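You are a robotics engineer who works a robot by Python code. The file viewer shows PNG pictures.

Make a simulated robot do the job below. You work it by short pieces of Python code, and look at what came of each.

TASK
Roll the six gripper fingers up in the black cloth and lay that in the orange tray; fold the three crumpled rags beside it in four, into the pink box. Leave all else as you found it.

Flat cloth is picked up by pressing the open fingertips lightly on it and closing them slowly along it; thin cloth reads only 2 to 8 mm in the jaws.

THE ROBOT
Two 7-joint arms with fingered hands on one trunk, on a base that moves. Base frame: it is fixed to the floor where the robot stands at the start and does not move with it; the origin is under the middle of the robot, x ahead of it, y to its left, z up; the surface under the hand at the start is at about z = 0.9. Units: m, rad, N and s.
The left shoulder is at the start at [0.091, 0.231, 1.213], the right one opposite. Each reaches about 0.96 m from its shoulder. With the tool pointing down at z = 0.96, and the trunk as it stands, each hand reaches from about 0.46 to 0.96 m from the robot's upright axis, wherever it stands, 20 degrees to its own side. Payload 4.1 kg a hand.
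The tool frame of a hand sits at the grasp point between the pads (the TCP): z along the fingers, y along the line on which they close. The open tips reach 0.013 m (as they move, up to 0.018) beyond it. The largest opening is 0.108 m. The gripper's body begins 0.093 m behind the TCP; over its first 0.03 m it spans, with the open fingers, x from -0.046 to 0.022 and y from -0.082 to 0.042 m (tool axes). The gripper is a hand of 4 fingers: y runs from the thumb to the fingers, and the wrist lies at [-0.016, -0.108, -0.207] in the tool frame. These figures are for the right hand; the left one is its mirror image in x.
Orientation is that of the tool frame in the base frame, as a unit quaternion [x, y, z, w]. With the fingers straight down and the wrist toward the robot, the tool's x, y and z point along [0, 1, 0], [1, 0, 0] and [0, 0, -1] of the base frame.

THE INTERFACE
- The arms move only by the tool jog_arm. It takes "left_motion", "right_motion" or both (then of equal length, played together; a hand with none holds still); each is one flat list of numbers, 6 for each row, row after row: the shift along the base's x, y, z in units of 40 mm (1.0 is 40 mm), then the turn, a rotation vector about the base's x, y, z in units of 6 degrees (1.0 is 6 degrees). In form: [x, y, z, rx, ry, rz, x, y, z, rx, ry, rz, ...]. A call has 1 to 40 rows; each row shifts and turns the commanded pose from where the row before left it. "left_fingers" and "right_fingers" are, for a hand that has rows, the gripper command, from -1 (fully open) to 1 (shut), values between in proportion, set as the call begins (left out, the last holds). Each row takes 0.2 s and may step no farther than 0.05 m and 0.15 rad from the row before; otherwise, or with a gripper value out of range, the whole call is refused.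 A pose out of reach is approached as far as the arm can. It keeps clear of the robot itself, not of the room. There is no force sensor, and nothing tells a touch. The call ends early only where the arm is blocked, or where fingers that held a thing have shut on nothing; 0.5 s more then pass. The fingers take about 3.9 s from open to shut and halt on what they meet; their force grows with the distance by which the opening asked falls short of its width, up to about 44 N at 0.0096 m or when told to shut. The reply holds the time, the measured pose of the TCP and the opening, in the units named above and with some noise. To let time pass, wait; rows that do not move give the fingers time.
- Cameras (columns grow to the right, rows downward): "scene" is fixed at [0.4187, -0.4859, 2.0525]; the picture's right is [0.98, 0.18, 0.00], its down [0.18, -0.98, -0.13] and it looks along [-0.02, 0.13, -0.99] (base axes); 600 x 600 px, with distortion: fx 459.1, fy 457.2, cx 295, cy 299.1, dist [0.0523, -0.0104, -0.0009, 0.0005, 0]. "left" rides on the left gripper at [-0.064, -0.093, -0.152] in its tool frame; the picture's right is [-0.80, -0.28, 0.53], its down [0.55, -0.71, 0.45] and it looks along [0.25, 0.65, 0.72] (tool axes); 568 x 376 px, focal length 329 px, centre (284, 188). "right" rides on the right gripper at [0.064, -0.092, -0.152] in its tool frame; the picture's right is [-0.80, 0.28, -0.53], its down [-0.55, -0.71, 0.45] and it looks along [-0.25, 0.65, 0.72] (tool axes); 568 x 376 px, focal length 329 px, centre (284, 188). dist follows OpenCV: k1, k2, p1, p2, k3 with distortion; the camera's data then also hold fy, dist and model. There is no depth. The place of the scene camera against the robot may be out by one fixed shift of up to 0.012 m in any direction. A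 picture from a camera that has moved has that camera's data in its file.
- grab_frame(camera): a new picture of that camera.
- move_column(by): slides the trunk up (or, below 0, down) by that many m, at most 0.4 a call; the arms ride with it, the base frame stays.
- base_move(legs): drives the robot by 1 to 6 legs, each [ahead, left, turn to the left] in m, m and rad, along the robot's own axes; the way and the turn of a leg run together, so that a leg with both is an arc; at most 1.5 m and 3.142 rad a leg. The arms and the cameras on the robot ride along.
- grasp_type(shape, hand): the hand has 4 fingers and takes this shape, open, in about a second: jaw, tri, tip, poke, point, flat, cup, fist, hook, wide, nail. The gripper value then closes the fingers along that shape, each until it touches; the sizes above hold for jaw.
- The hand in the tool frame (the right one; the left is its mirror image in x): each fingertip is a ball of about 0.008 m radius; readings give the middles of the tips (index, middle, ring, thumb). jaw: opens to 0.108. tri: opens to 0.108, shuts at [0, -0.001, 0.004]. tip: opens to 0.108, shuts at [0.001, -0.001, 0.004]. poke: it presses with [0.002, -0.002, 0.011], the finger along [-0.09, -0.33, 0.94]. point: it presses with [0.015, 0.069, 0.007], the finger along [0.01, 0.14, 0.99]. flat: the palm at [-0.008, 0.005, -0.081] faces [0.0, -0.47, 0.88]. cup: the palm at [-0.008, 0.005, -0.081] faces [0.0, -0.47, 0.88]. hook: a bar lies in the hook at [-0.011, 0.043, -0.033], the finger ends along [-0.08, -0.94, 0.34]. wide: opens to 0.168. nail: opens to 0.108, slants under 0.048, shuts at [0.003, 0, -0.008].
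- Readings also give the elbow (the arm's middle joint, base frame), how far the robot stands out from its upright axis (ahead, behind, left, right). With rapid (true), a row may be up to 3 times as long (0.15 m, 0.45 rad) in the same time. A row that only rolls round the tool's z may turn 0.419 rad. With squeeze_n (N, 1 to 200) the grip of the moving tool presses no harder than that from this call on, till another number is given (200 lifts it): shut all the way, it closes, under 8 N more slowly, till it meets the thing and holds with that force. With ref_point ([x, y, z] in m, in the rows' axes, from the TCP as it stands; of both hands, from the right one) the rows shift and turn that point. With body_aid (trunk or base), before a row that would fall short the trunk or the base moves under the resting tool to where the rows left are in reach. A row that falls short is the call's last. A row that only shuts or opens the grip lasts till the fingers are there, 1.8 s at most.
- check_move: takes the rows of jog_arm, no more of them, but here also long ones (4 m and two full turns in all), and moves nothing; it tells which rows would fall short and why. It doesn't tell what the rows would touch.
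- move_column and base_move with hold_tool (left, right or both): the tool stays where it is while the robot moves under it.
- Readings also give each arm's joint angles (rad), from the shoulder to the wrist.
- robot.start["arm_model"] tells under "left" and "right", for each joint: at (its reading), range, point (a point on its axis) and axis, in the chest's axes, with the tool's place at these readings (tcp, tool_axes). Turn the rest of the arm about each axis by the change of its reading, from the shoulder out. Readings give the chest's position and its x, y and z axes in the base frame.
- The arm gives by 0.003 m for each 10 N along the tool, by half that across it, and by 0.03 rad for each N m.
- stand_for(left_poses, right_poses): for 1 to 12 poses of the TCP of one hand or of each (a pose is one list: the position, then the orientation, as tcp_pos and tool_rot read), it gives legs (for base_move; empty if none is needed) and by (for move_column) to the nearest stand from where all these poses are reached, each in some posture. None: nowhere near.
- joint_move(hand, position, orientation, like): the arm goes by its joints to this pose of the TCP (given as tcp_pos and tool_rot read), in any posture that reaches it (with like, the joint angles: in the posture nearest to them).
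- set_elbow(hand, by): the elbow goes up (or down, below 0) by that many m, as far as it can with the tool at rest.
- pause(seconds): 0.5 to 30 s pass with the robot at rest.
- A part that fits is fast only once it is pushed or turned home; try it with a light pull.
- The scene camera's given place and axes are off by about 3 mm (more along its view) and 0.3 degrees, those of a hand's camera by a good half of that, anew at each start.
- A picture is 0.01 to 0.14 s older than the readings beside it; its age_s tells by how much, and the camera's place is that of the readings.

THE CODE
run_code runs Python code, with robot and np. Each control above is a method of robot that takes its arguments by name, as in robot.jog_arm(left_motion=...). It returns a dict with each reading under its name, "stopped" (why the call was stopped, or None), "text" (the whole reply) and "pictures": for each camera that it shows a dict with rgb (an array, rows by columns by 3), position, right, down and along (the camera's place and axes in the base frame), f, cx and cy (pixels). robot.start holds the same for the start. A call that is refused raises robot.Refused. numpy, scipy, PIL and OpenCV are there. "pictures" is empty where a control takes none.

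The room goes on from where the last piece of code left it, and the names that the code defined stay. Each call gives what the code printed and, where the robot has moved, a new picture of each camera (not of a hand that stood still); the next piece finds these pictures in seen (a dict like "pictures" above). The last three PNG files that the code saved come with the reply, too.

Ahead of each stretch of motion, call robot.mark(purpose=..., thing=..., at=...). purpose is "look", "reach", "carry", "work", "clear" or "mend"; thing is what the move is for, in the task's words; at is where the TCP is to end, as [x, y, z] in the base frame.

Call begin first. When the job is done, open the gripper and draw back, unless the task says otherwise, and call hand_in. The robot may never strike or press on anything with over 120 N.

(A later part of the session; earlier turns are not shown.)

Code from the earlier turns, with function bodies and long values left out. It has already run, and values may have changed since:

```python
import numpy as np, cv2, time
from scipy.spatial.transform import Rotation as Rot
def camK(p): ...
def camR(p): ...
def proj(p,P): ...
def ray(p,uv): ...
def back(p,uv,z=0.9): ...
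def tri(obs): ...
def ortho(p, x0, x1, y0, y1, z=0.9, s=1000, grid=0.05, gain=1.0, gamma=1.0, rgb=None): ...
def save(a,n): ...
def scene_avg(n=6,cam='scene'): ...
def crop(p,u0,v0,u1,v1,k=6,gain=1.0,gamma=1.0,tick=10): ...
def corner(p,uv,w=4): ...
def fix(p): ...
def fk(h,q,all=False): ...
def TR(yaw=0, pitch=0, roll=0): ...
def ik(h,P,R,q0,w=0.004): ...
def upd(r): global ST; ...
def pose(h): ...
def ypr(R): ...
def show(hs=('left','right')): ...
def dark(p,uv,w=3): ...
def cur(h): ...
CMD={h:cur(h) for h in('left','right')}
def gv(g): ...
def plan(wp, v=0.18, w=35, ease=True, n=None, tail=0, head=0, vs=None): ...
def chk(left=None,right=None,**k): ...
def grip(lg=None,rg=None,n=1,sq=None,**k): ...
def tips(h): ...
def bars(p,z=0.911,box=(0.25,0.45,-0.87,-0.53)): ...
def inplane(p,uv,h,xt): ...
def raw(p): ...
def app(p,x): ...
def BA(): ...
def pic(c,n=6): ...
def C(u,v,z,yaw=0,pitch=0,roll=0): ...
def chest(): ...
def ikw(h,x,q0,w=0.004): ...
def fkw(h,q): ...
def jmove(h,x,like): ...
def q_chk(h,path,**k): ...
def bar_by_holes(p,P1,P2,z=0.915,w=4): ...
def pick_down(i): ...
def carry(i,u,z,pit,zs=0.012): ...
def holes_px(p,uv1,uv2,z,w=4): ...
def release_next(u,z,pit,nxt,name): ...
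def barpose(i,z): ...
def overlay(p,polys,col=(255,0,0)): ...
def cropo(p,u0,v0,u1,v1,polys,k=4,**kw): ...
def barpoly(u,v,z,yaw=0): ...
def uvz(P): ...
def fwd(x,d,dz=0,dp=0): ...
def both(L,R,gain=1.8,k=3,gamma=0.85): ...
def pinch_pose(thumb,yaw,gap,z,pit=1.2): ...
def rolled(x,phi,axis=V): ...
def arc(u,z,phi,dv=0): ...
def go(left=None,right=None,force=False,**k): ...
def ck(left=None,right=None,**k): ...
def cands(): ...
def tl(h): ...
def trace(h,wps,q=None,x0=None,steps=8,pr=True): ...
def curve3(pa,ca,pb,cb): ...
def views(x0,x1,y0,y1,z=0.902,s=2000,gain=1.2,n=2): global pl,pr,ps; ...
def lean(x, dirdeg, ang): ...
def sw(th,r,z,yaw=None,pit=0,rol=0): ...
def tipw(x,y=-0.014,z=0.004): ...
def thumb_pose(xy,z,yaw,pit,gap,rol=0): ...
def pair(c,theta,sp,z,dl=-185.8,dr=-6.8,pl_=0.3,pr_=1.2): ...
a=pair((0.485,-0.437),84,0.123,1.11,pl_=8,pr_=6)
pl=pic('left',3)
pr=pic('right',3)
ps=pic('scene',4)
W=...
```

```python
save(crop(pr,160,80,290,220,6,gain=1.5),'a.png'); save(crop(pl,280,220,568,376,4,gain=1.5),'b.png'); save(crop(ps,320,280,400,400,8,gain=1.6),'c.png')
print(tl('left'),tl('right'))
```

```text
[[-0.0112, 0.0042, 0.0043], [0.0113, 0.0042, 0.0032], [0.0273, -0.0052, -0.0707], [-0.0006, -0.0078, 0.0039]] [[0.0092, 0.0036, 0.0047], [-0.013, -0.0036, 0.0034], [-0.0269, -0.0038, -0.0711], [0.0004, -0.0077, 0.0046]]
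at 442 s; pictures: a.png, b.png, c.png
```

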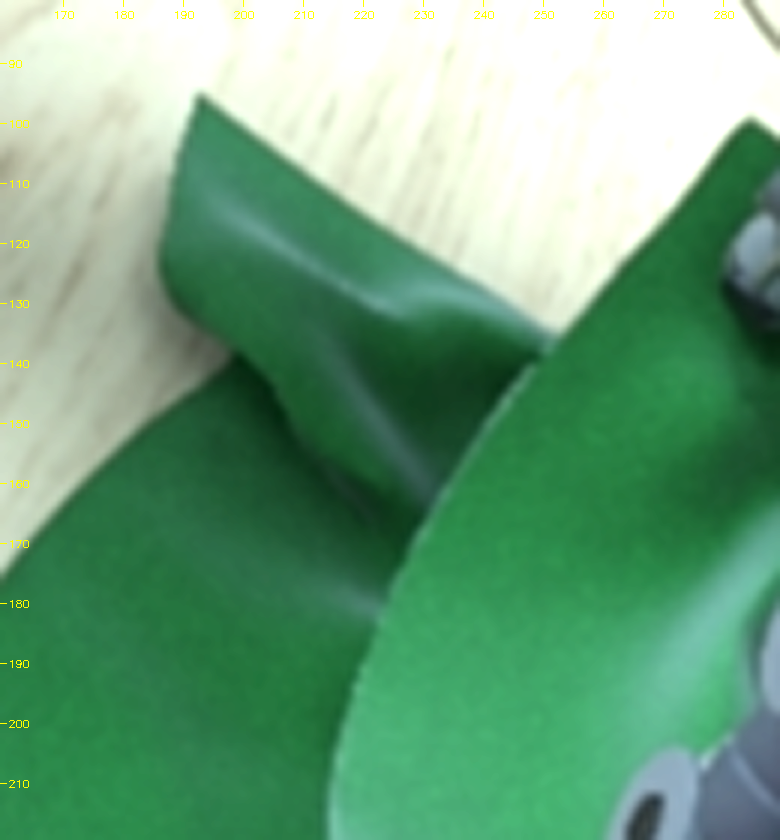

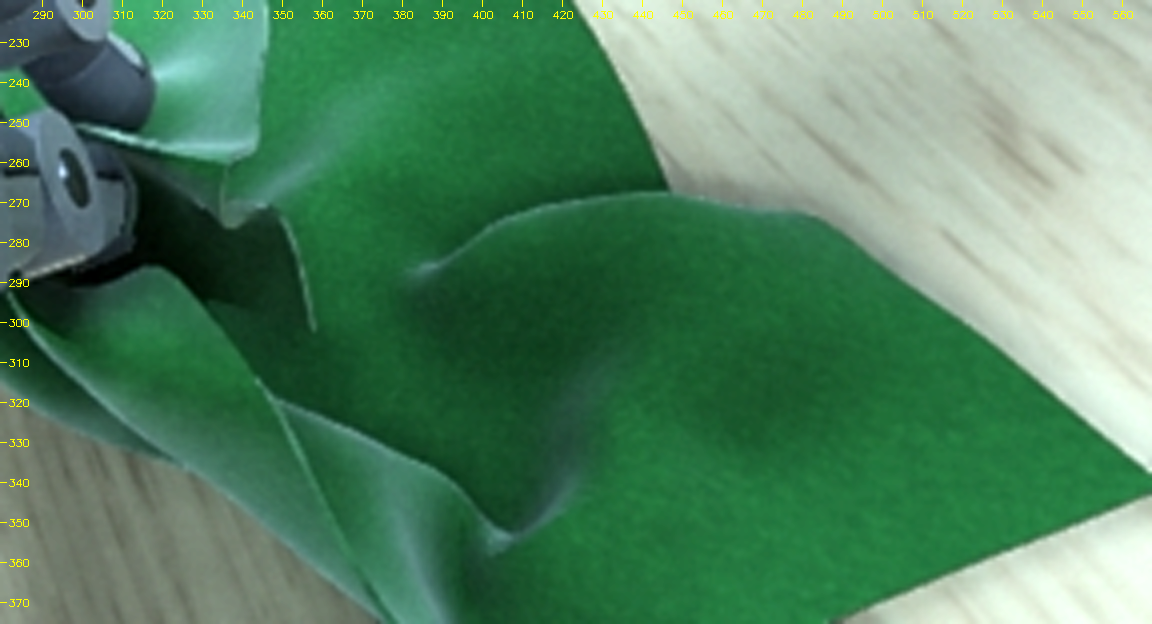

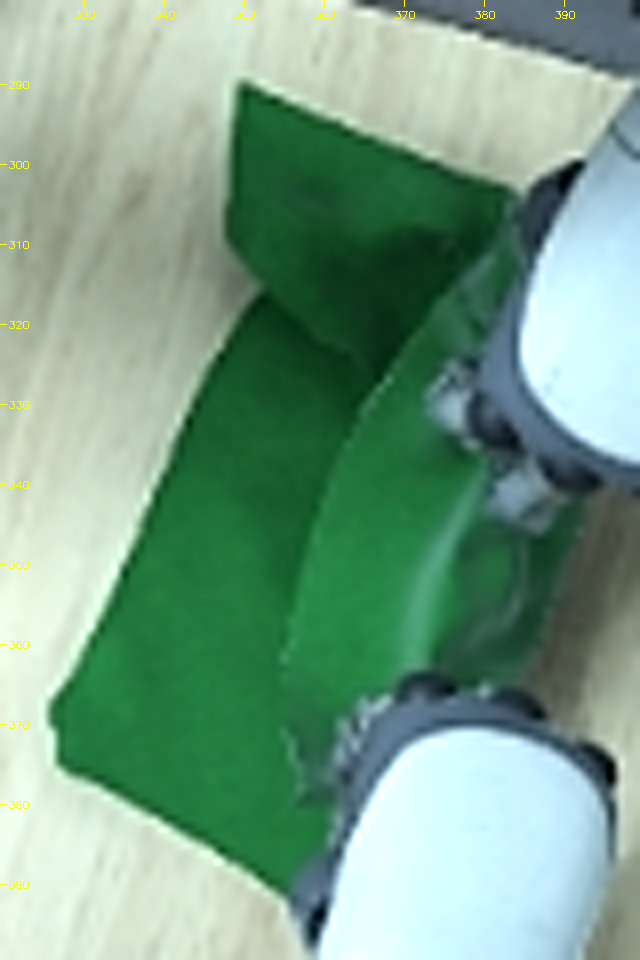

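```python
CR=np.array([0.4965,-0.519]); a=np.radians(74.5); U=np.array([np.cos(a),np.sin(a)]); V=np.array([U[1],-U[0]])
def uv(u,v): return CR+u*U+v*V
def PP(u,v,z,yaw,pit): p=uv(u,v); return np.array([p[0],p[1],z,yaw,pit,0])
Rw=[PP(0.048,0.058,0.982,75,4),PP(0.060,0.036,0.950,73,3),PP(0.064,0.030,0.924,72,2)]
Lw=[PP(0.171,0.048,0.982,-102,8),PP(0.183,0.030,0.950,-103,10),PP(0.187,0.025,0.926,-104,10)]
print([round(np.linalg.norm(l[:3]-r[:3]),4) for l,r in zip(Lw,Rw)],Lw[-1],Rw[-1])
CMD['left']=CMD['left']+np.array([0.004,0,0,0,0,0])*0
print(ck(left=Lw,right=Rw,v=0.06))
robot.mark(purpose="work",thing="fold the green rag in half",at=Lw[-1][:3].tolist())
go(left=Lw,right=Rw,v=0.06)
views(0.44,0.72,-0.60,-0.24,z=0.904,s=2200,n=3)
```

```text
[np.float64(0.1234), np.float64(0.1231), np.float64(0.1231)] [   0.5706   -0.3455    0.926  -104.       10.        0.    ] [ 0.5425 -0.4653  0.924  72.      2.      0.    ]
(10, 'every row is in reach')
  left [0.5702, -0.3451, 0.9252, -103.9457, 9.9461, -0.055] err [-0.4  0.4 -0.8  0.1 -0.1 -0.1] gap 0.0 t 445.6
  right [0.5429, -0.4652, 0.9223, 72.0534, 1.9593, 0.0774] err [ 0.4  0.1 -1.7  0.1 -0.   0.1] gap 0.0 t 445.6
at 446 s; pictures: scene, right, left, a.png, b.png, c.png
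```

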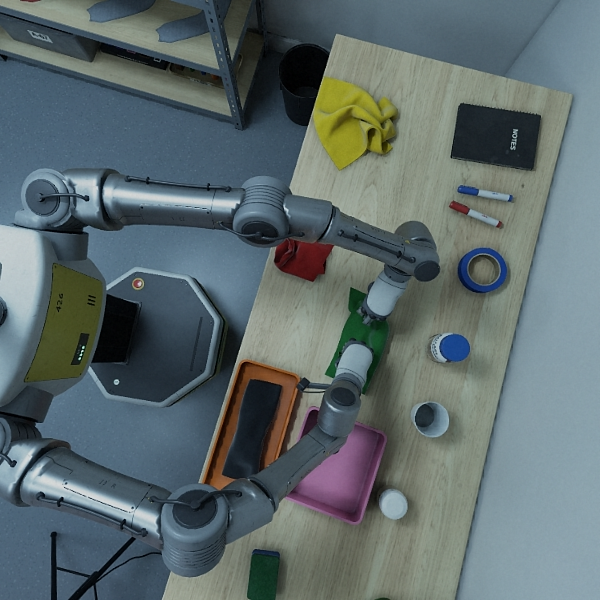

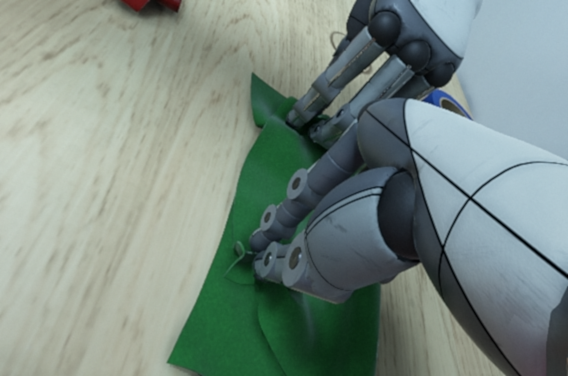

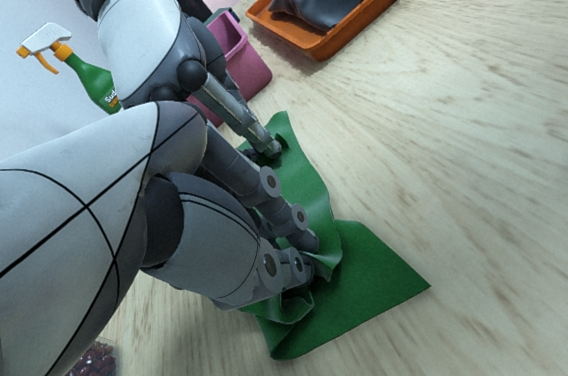

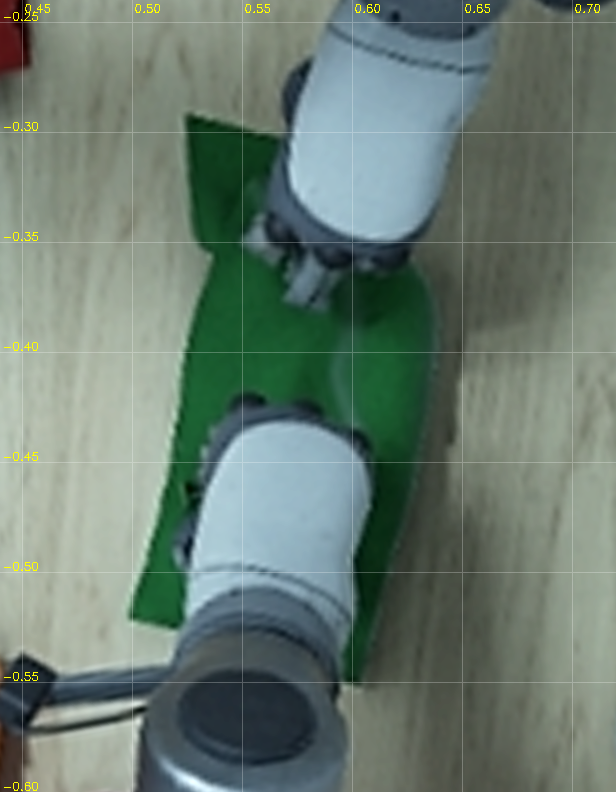

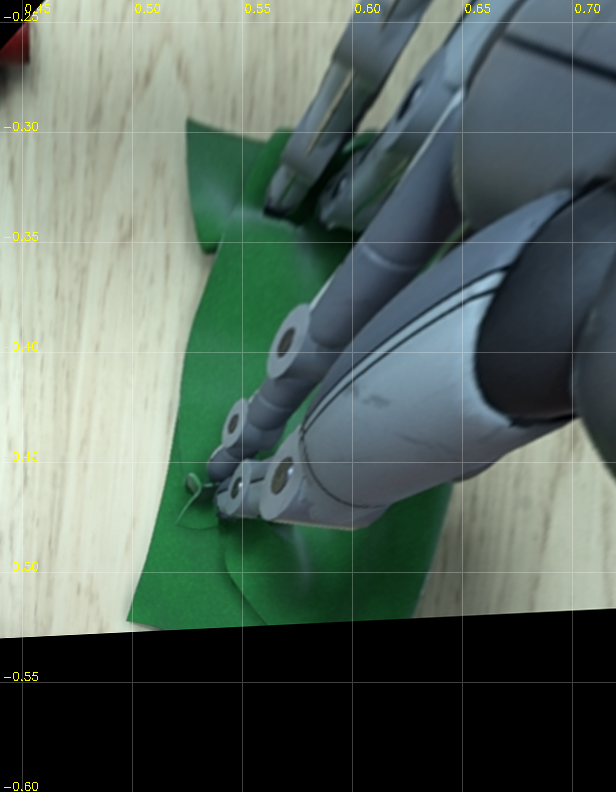

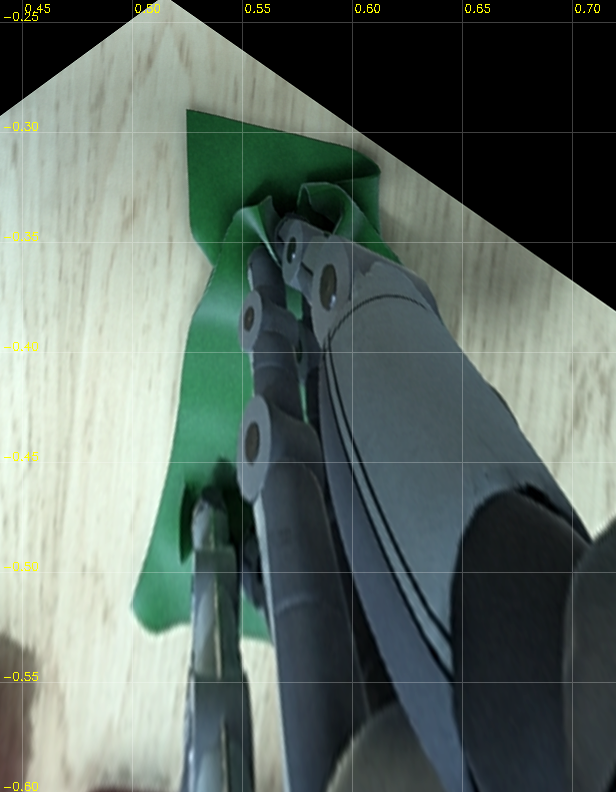

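```python
save(crop(pl,230,190,440,376,5,gain=1.7),'a.png'); save(crop(pr,160,200,340,376,5,gain=1.8),'b.png'); save(crop(pr,230,60,350,170,7,gain=1.8),'c.png')
```

```text
at 446 s; pictures: a.png, b.png, c.png
```

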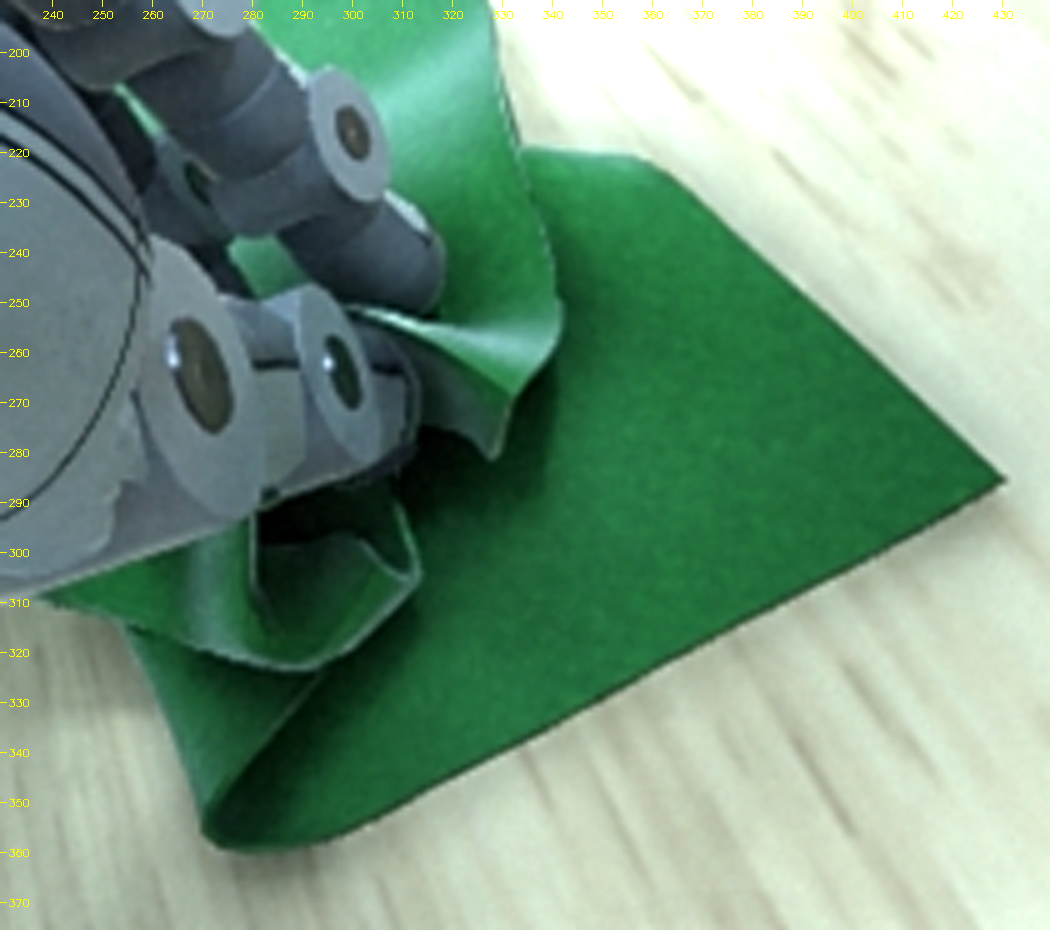

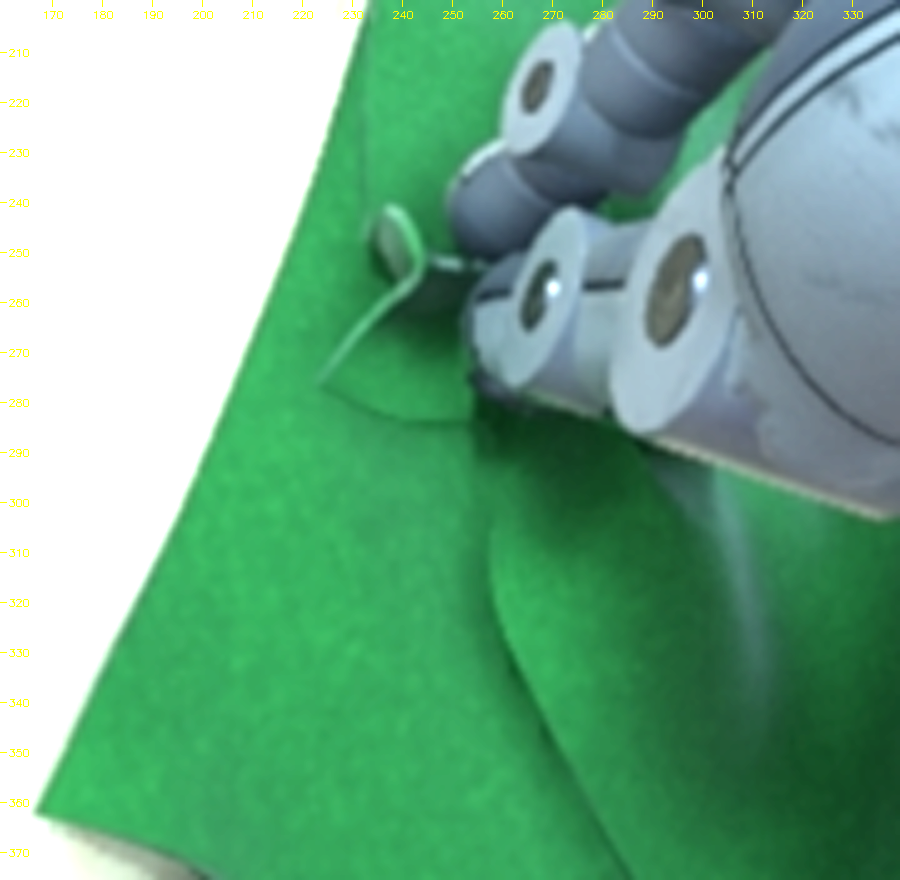

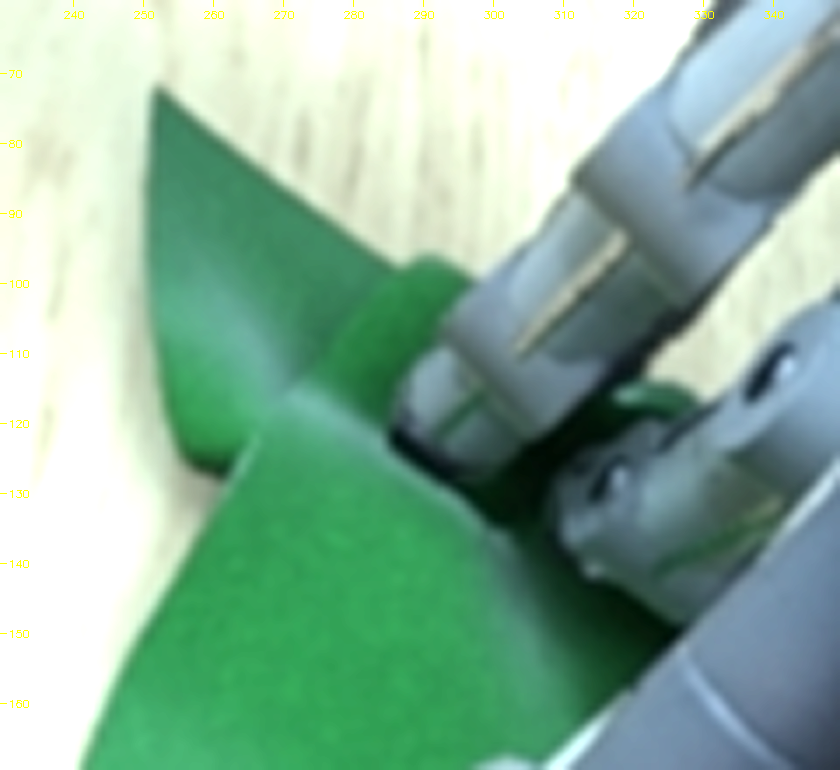

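```python
Rp=PP(0.065,0.026,0.9145,73,2); Lp=PP(0.187,0.023,0.922,-104,10)
robot.mark(purpose="work",thing="set down and smooth the green rag's edge",at=Rp[:3].tolist())
go(left=[Lp],right=[Rp],v=0.03)
Ro=fwd(Rp,-0.026); Lo=fwd(Lp,-0.022,dz=0.003)
go(left=[Lo],right=[Ro],lg=0.036,rg=0.044,n=9,ease=False,tail=1)
views(0.44,0.72,-0.60,-0.24,z=0.904,s=2200,n=3)
```

```text
left [0.568, -0.3444, 0.9223, -103.8306, 9.9473, -0.065] err [-0.6  0.5  0.3  0.2 -0.1 -0.1] gap 0.0 t 446.5
  right [0.5401, -0.463, 0.9162, 73.2042, 1.8476, 0.0411] err [ 1.2  0.3  1.7  0.2 -0.2  0. ] gap 0.0 t 446.5
  left [0.5743, -0.3228, 0.9236, -103.8306, 9.9473, -0.065] err [ 0.3  0.8 -1.4  0.2 -0.1 -0.1] gap 0.0356 t 449.0
  right [0.5322, -0.4885, 0.9144, 73.3173, 1.9613, 0.0559] err [ 0.9 -0.3 -0.1  0.3 -0.   0.1] gap 0.0294 t 449.0
at 449 s; pictures: scene, right, left, a.png, b.png, c.png
```

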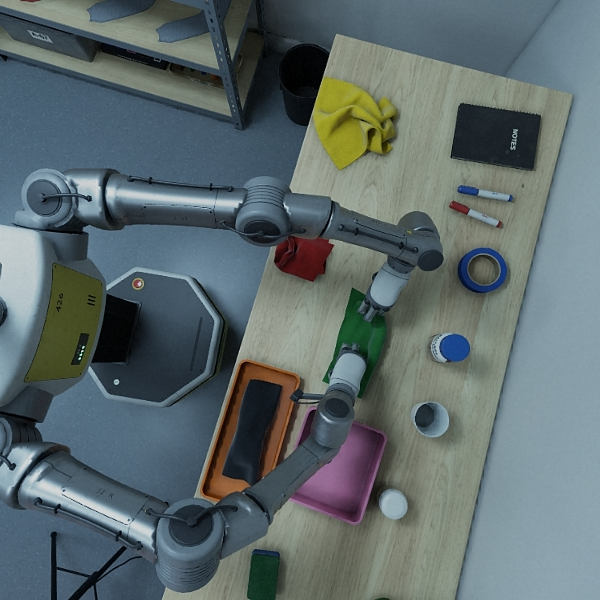

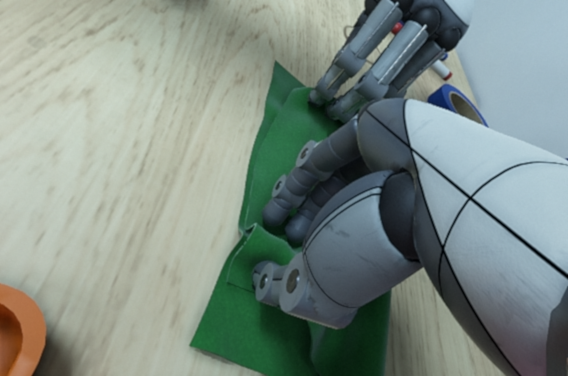

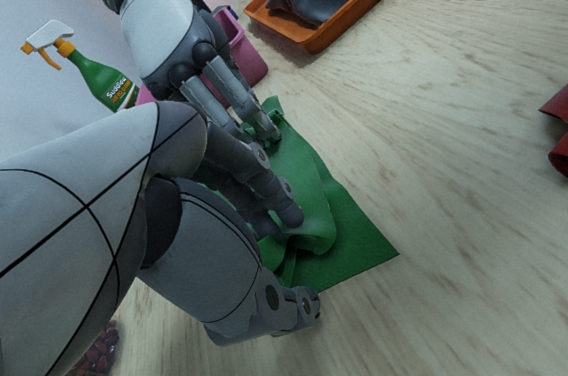

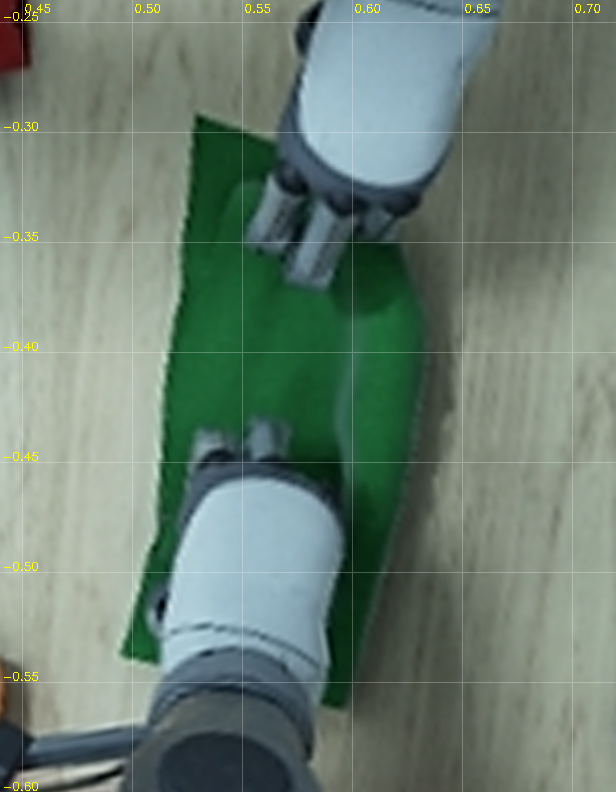

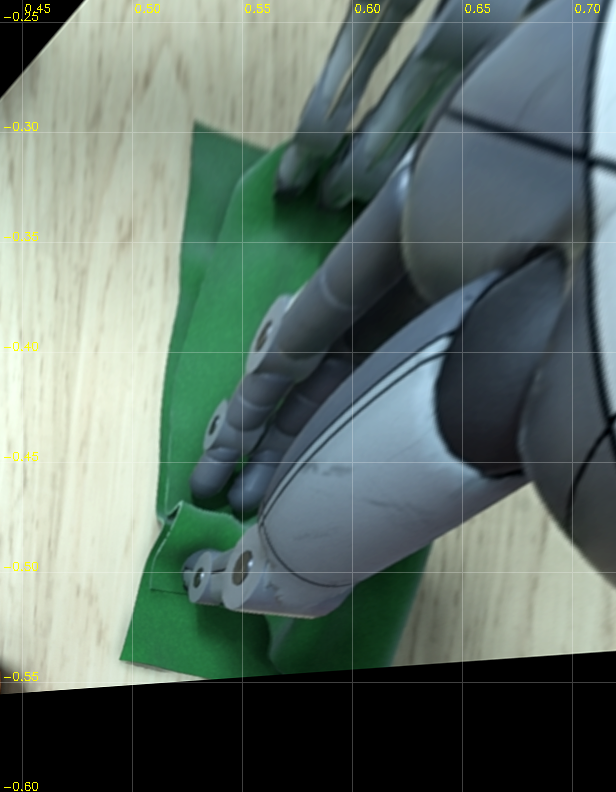

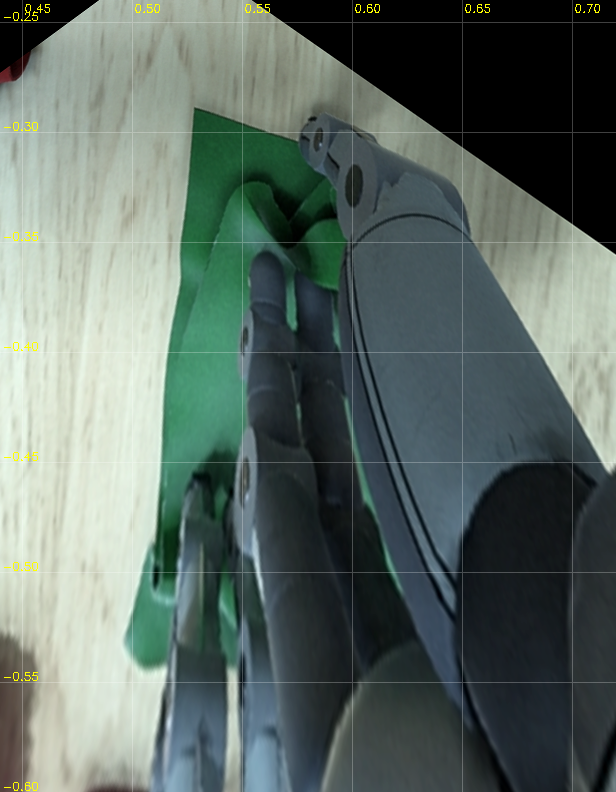

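```python
upd(robot.grab_frame(camera='right')) if False else None
show(); print(tl('right')); print(tips('right')); print(tips('left'))
save(crop(pr,170,170,340,376,5,gain=1.8),'a.png'); save(crop(pl,230,170,420,330,5,gain=1.9),'b.png')
```

```text
left [0.5743, -0.3228, 0.9236] [-103.8    9.9   -0.1] gap 0.0356 q [1.639, 0.461, -2.438, 0.445, -2.777, -1.513, -1.927] elb [0.306, -0.237, 1.226]
right [0.5322, -0.4885, 0.9144] [73.3  2.   0.1] gap 0.0294 q [1.765, 0.6, -2.231, 1.349, 0.044, 0.384, 1.747] elb [0.301, -0.81, 1.292]
t 449.0 stopped None base [-0.1627, -0.5134, 0.017] chest [-0.1575, -0.5142, 1.1896]
[[0.0097, 0.0253, 0.004], [-0.0085, 0.0239, 0.0034], [-0.0274, -0.007, -0.0643], [0.0002, -0.0154, 0.0025]]
[[ 0.5302 -0.4614  0.9113]
 [ 0.5472 -0.4679  0.9118]
 [ 0.5559 -0.5052  0.9784]
 [ 0.5276 -0.5031  0.9114]]
[[ 0.5595 -0.345   0.9233]
 [ 0.5767 -0.3501  0.9247]
 [ 0.6041 -0.3113  0.9809]
 [ 0.583  -0.2986  0.9159]]
at 449 s; pictures: a.png, b.png
```

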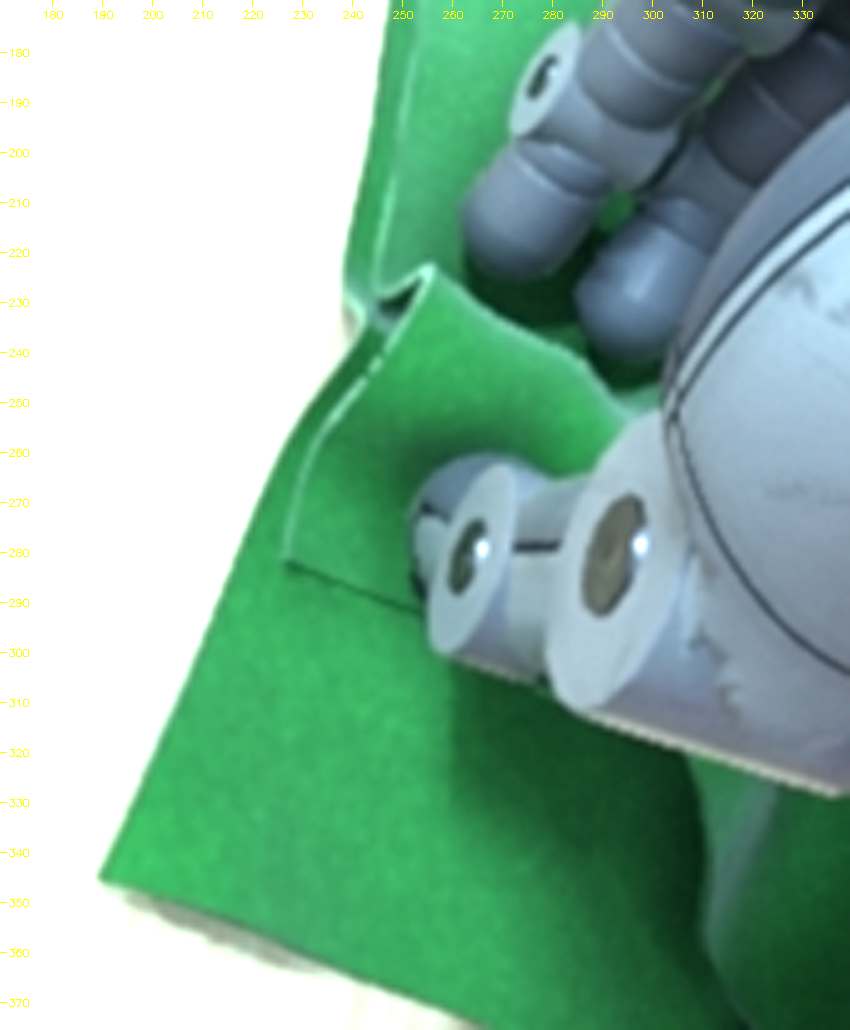

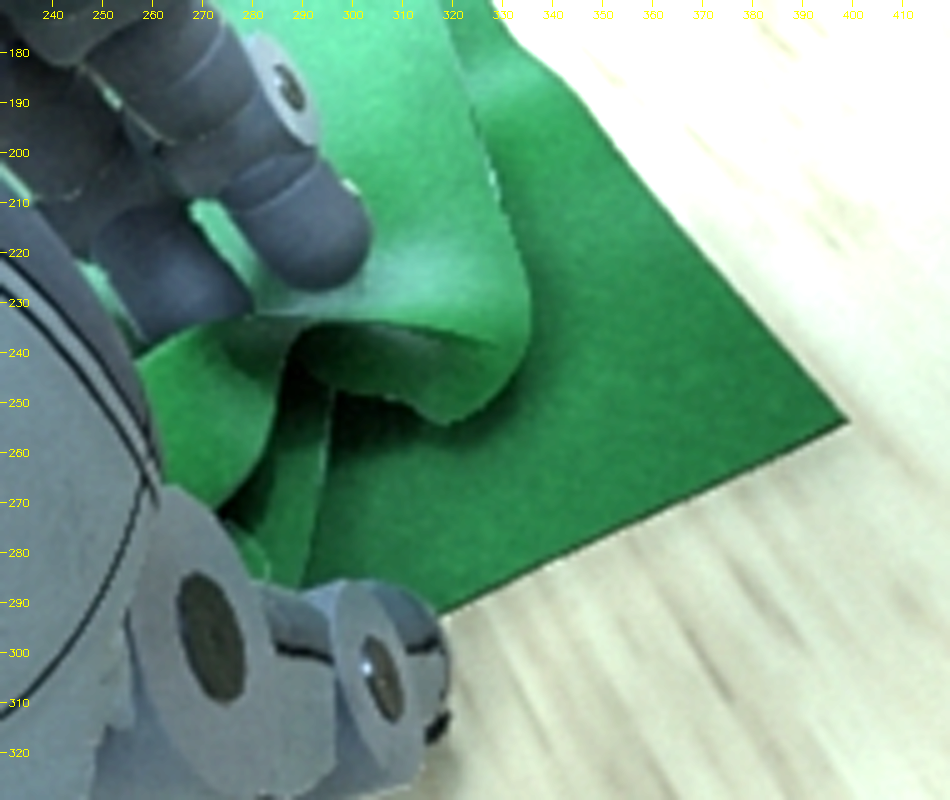

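```python
def tip_pose(h,xy,z,yaw,pit,rol=0,i=3):
    off=TR(yaw,pit,rol)@np.array(tl(h)[i]); return np.r_[np.array([xy[0],xy[1],z])-off,yaw,pit,rol]
La=tip_pose('left',(0.560,-0.303),0.921,-104,14); Lb=tip_pose('left',(0.541,-0.310),0.917,-104,16); Lc=tip_pose('left',(0.541,-0.310),0.9085,-104,16)
t0=tips('right')[3][:2]
Ra=tip_pose('right',t0,0.911,73,5); Rb=tip_pose('right',t0,0.9105,73,8); Rc=tip_pose('right',t0,0.910,73,9)
print(ck(left=[La,Lb,Lc],right=[Ra,Rb,Rc],v=0.05,w=15))
robot.mark(purpose="work",thing="smooth the green rag's top corner onto the lower one",at=Rc[:3].tolist())
go(left=[La,Lb,Lc],right=[Ra,Rb,Rc],v=0.04,w=15)
print(tl('right'),tips('right'),tips('left'))
```

```text
(7, 'every row is in reach')
  left [0.531, -0.3322, 0.9208, -104.2993, 15.8381, 0.2508] err [-1.4  1.   1.9 -0.3 -0.2  0.3] gap 0.0356 t 451.1
  right [0.5327, -0.4877, 0.9183, 73.0392, 8.6966, 0.0208] err [ 0.6  1.3  3.4  0.  -0.3  0. ] gap 0.0475 t 451.1
[[0.009, 0.0289, 0.0041], [-0.0087, 0.0299, 0.0037], [-0.0266, -0.0068, -0.0596], [-0.0037, -0.0318, 0.0029]] [[ 0.5326 -0.4572  0.9186]
 [ 0.5498 -0.4614  0.9192]
 [ 0.5536 -0.5105  0.9762]
 [ 0.5272 -0.5184  0.9106]] [[ 0.516  -0.3542  0.9231]
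 [ 0.5333 -0.3592  0.9246]
 [ 0.562  -0.3152  0.976 ]
 [ 0.5385 -0.3112  0.9116]]
at 451 s; pictures: scene, right, left
```

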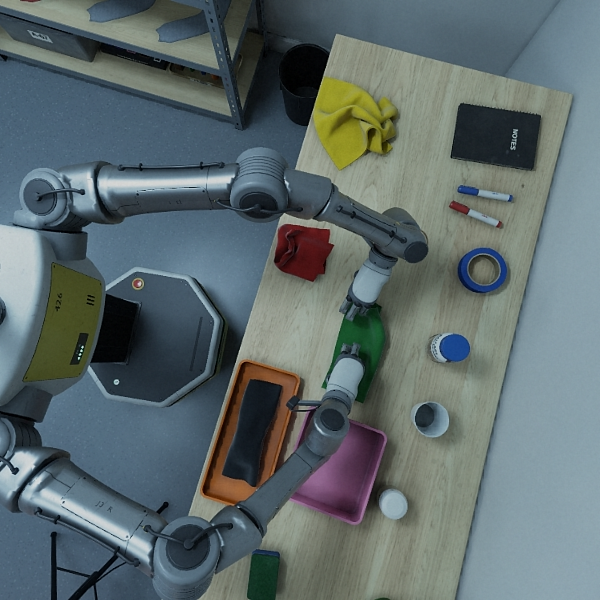

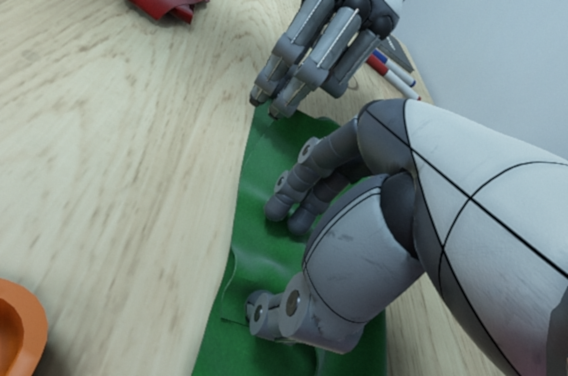

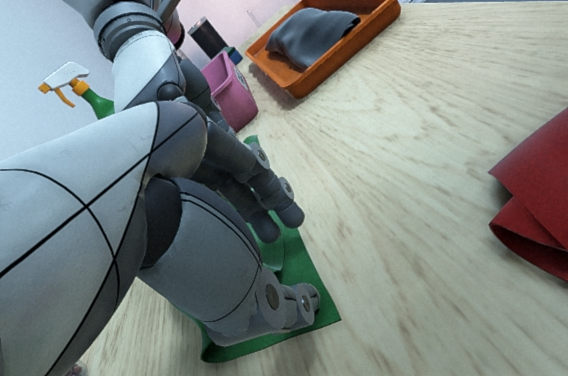

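```python
views(0.44,0.72,-0.62,-0.26,z=0.904,s=2200,n=3,gain=1.4); save(crop(pr,170,170,340,376,5,gain=1.8),'c.png')
```

```text
at 451 s; pictures: a.png, b.png, c.png
```

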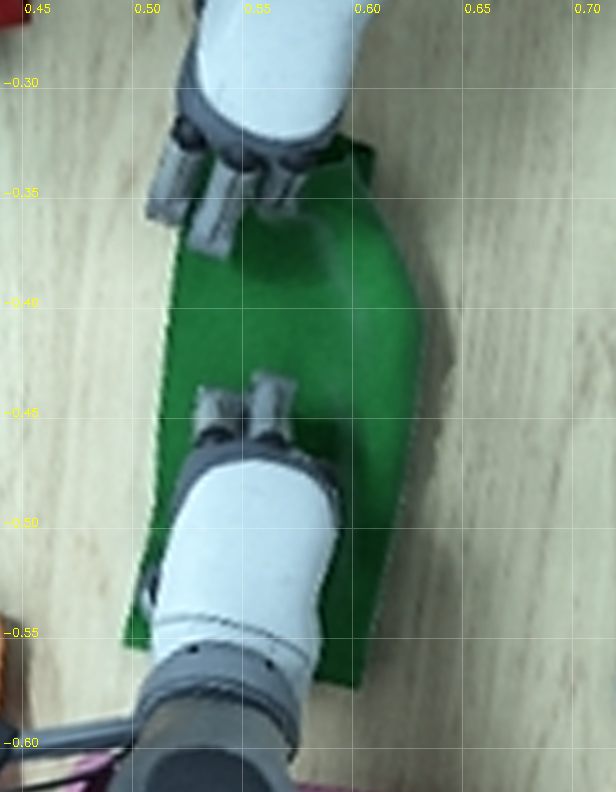

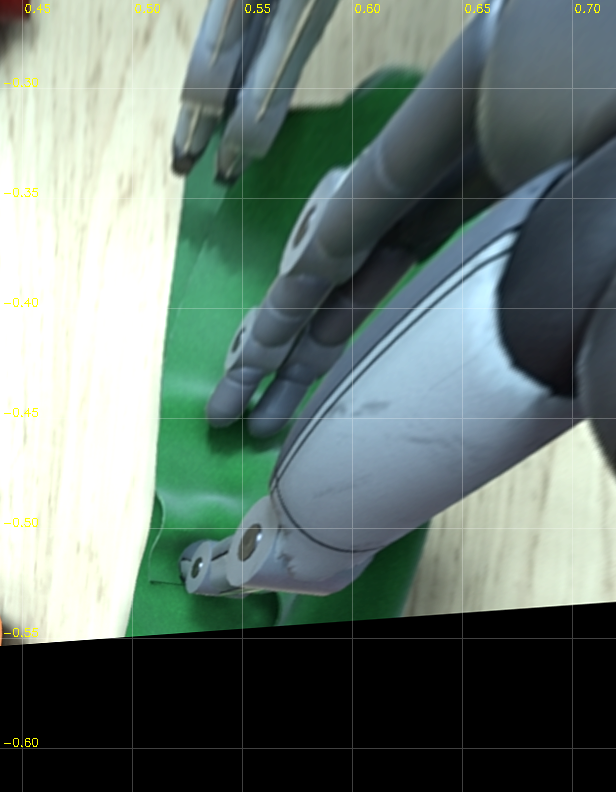

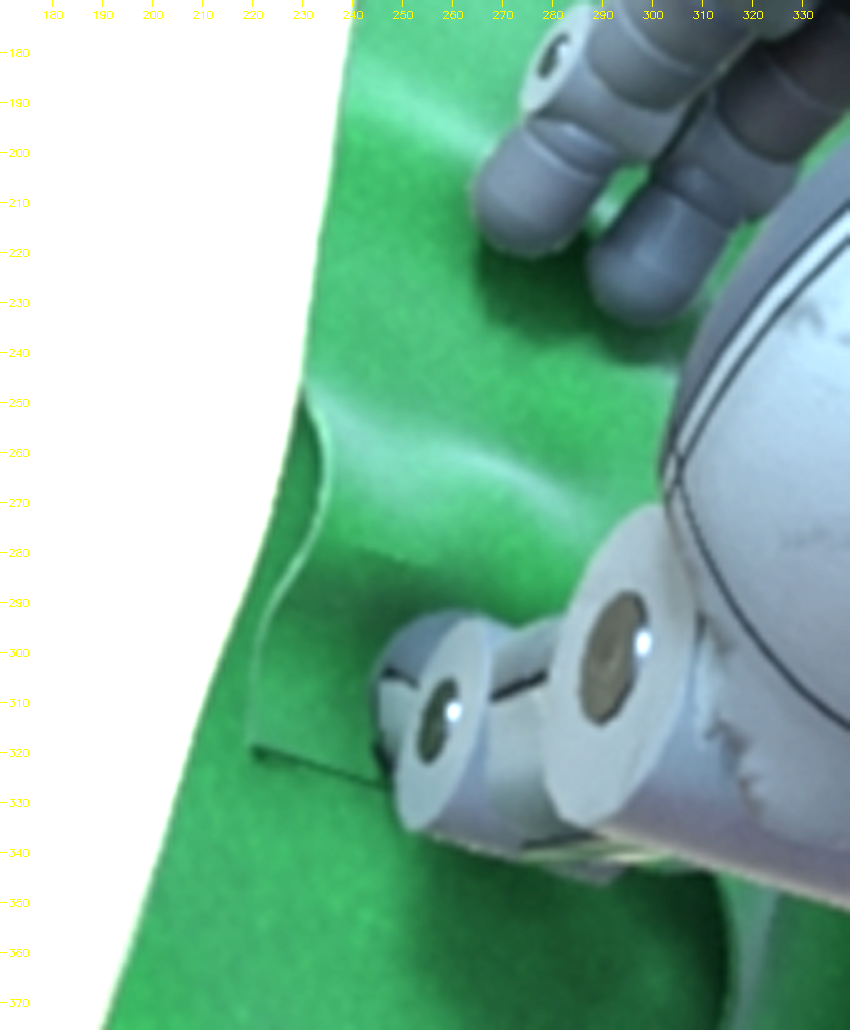

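```python
Ra=CMD['right'].copy(); Ra[2]+=0.0012; Rb=Ra.copy(); Rb[:2]+=(-0.012,-0.031)
Ra[:2]+=(-0.001,-0.002)
go(right=[Ra,Rb],v=0.025)
views(0.44,0.72,-0.62,-0.26,z=0.904,s=2200,n=3,gain=1.4); save(crop(pr,170,170,340,376,5,gain=1.8),'c.png')
```

```text
right [0.5204, -0.5191, 0.9189, 73.1435, 8.7942, 0.1434] err [ 0.3  0.9  2.8  0.1 -0.2  0.1] gap 0.0456 t 453.4
at 454 s; pictures: scene, right, a.png, b.png, c.png
```

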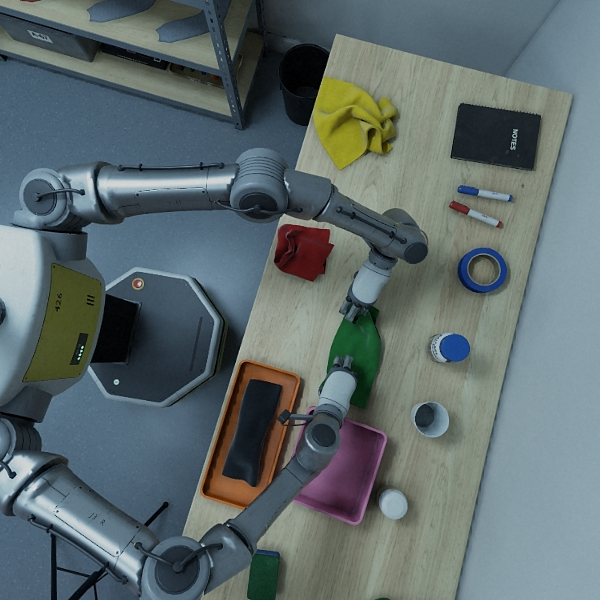

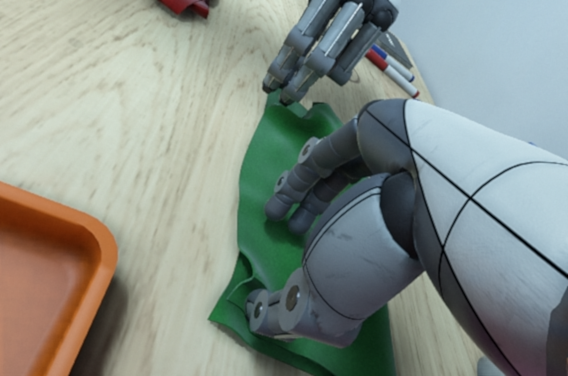

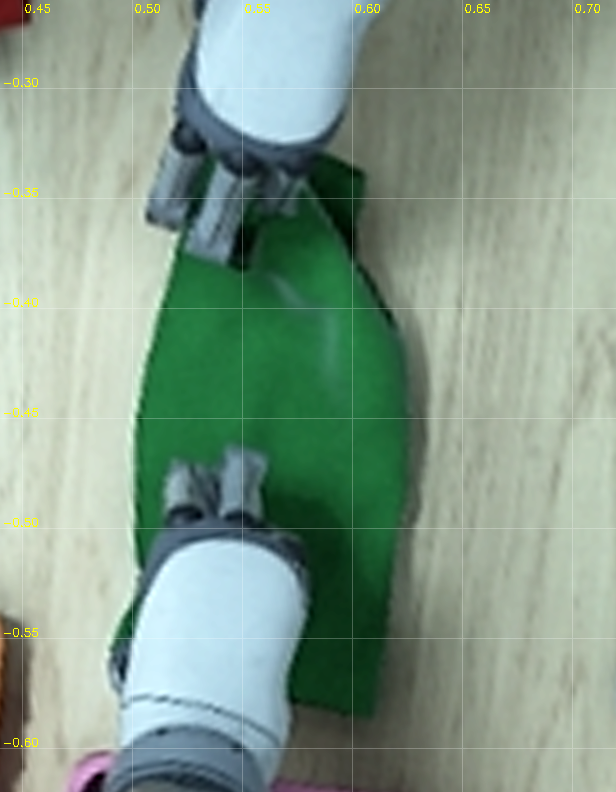

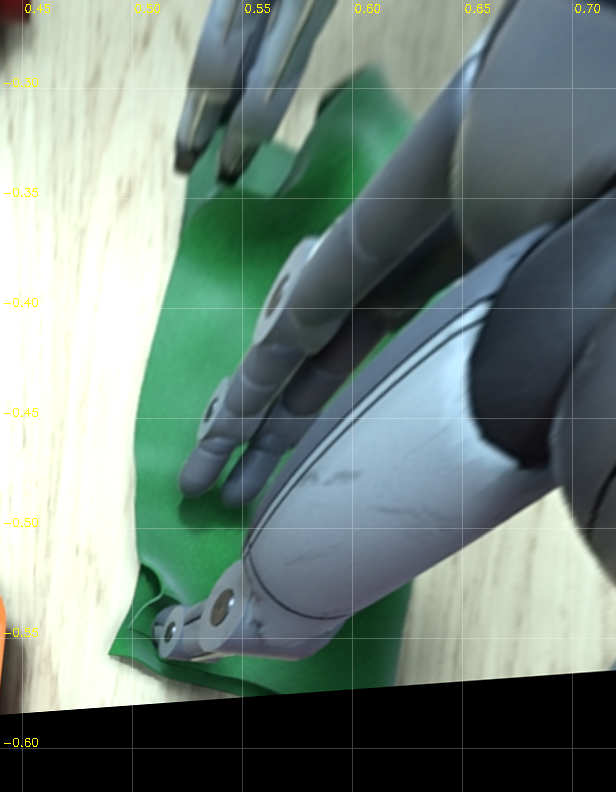

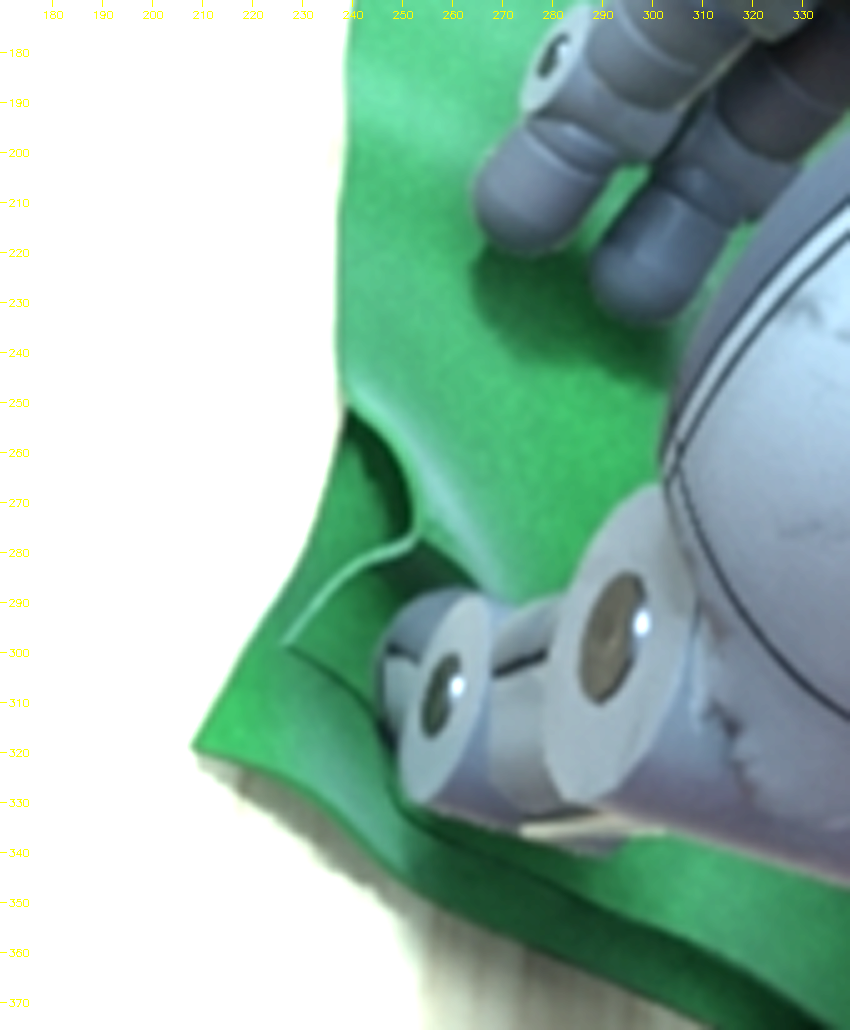

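```python
def q7(x): return list(map(float,x[:3]))+Rot.from_matrix(TR(*x[3:])).as_quat().tolist()
for pit in (35,45,55):
    SL=np.array([0.277,-0.367,0.908,-24,pit,0]); SR=np.array([0.268,-0.452,0.908,12,pit,0])
    r=robot.stand_for(left_poses=[q7(SL),q7(fwd(SL,-0.04))],right_poses=[q7(SR),q7(fwd(SR,-0.04))]); print(pit,r['text'][:300])
Lw=[CMD['left']+[0,0.004,0.035,0,-3,0],np.array([0.50,-0.27,1.00,-75,10,0]),np.array([0.47,-0.24,1.02,-45,10,0])]
Rw=[CMD['right']+[0,0.002,0.035,0,-2,0],np.array([0.535,-0.485,0.975,56,5,0]),np.array([0.55,-0.46,0.97,38,2,0])]
print(ck(left=Lw,right=Rw,v=0.08,w=18))
trace('right',Rw); trace('left',Lw)
```

```text
35 legs: []
by: 0.1
45 legs: []
by: 0.0
55 legs: []
by: 0.0
(20, 'every row is in reach')
right [0.52, -0.518, 0.951, 73.0, 7.0, 0.0] q [1.51, 0.79, -1.72, 1.33, -0.71, 0.56, 2.2] e 0.0 maxstep 0.71 elb [ 0.29 -0.89  1.23]
right [0.535, -0.485, 0.975, 56.0, 5.0, 0.0] q [1.48, 0.76, -1.48, 1.72, 1.28, -0.66, 0.47] e 0.0 maxstep 1.63 elb [ 0.29 -0.88  1.22]
right [0.55, -0.46, 0.97, 38.0, 2.0, 0.0] q [1.35, 0.6, -1.27, 1.65, 0.98, -1.01, 0.8] e 0.0 maxstep 0.32 elb [ 0.3  -0.84  1.16]
left [0.532, -0.329, 0.954, -104.0, 13.0, 0.0] q [1.78, 0.61, -2.39, 0.83, -2.8, -1.35, -1.97] e 0.0 maxstep 0.08 elb [ 0.29 -0.2   1.29]
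left [0.5, -0.27, 1.0, -75.0, 10.0, 0.0] q [2.04, 0.92, -2.5, 1.38, -2.76, -0.82, -1.77] e 0.0001 maxstep 0.09 elb [ 0.22 -0.12  1.4 ]
left [0.47, -0.24, 1.02, -45.0, 10.0, 0.0] q [2.22, 1.12, -2.55, 1.79, -2.84, -0.25, -1.4] e 0.0038 maxstep 0.08 elb [ 0.15 -0.06  1.44]
at 454 s; pictures: scene
```

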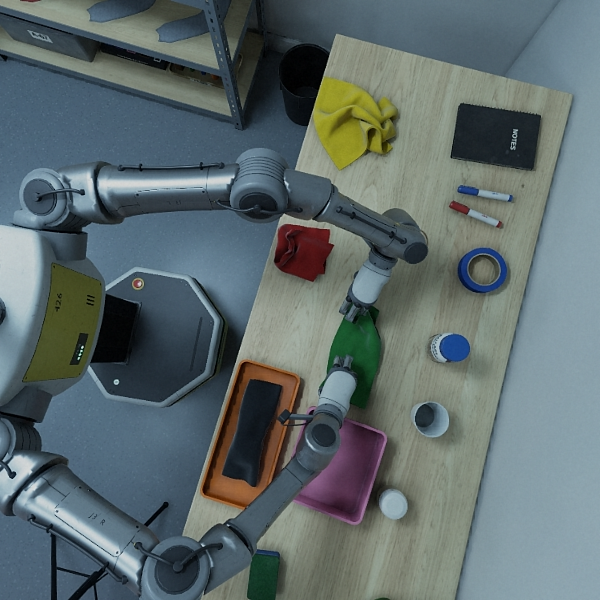

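```python
Lw=[CMD['left']+[0,0.004,0.035,0,-3,0],np.array([0.525,-0.29,0.985,-95,12,0]),np.array([0.51,-0.25,1.0,-85,12,0])]
robot.mark(purpose="reach",thing="middle of the half-folded green rag",at=Rw[-1][:3].tolist())
go(left=Lw,right=Rw,v=0.08,w=16); show()
views(0.44,0.72,-0.62,-0.26,z=0.904,s=2200,n=3,gain=1.4)
```

```text
left [0.5101, -0.2493, 0.9988, -85.0342, 12.0694, -0.0637] err [ 0.1  0.7 -1.2 -0.   0.1 -0.1] gap 0.0367 t 457.9
  right [0.5508, -0.4597, 0.968, 38.0454, 1.9492, 0.185] err [ 0.8  0.3 -2.   0.  -0.1  0.2] gap 0.0462 t 457.9
left [0.5101, -0.2493, 0.9988] [-85.   12.1  -0.1] gap 0.0367 q [1.986, 0.85, -2.583, 1.182, -2.674, -1.108, -1.932] elb [0.238, -0.134, 1.38]
right [0.5508, -0.4597, 0.968] [38.   1.9  0.2] gap 0.0462 q [2.066, 0.464, -2.475, 1.557, 0.351, -0.031, 2.22] elb [0.275, -0.733, 1.386]
t 457.9 stopped None base [-0.1627, -0.5134, 0.017] chest [-0.1577, -0.5134, 1.1896]
at 458 s; pictures: scene, right, left, a.png, b.png, c.png
```

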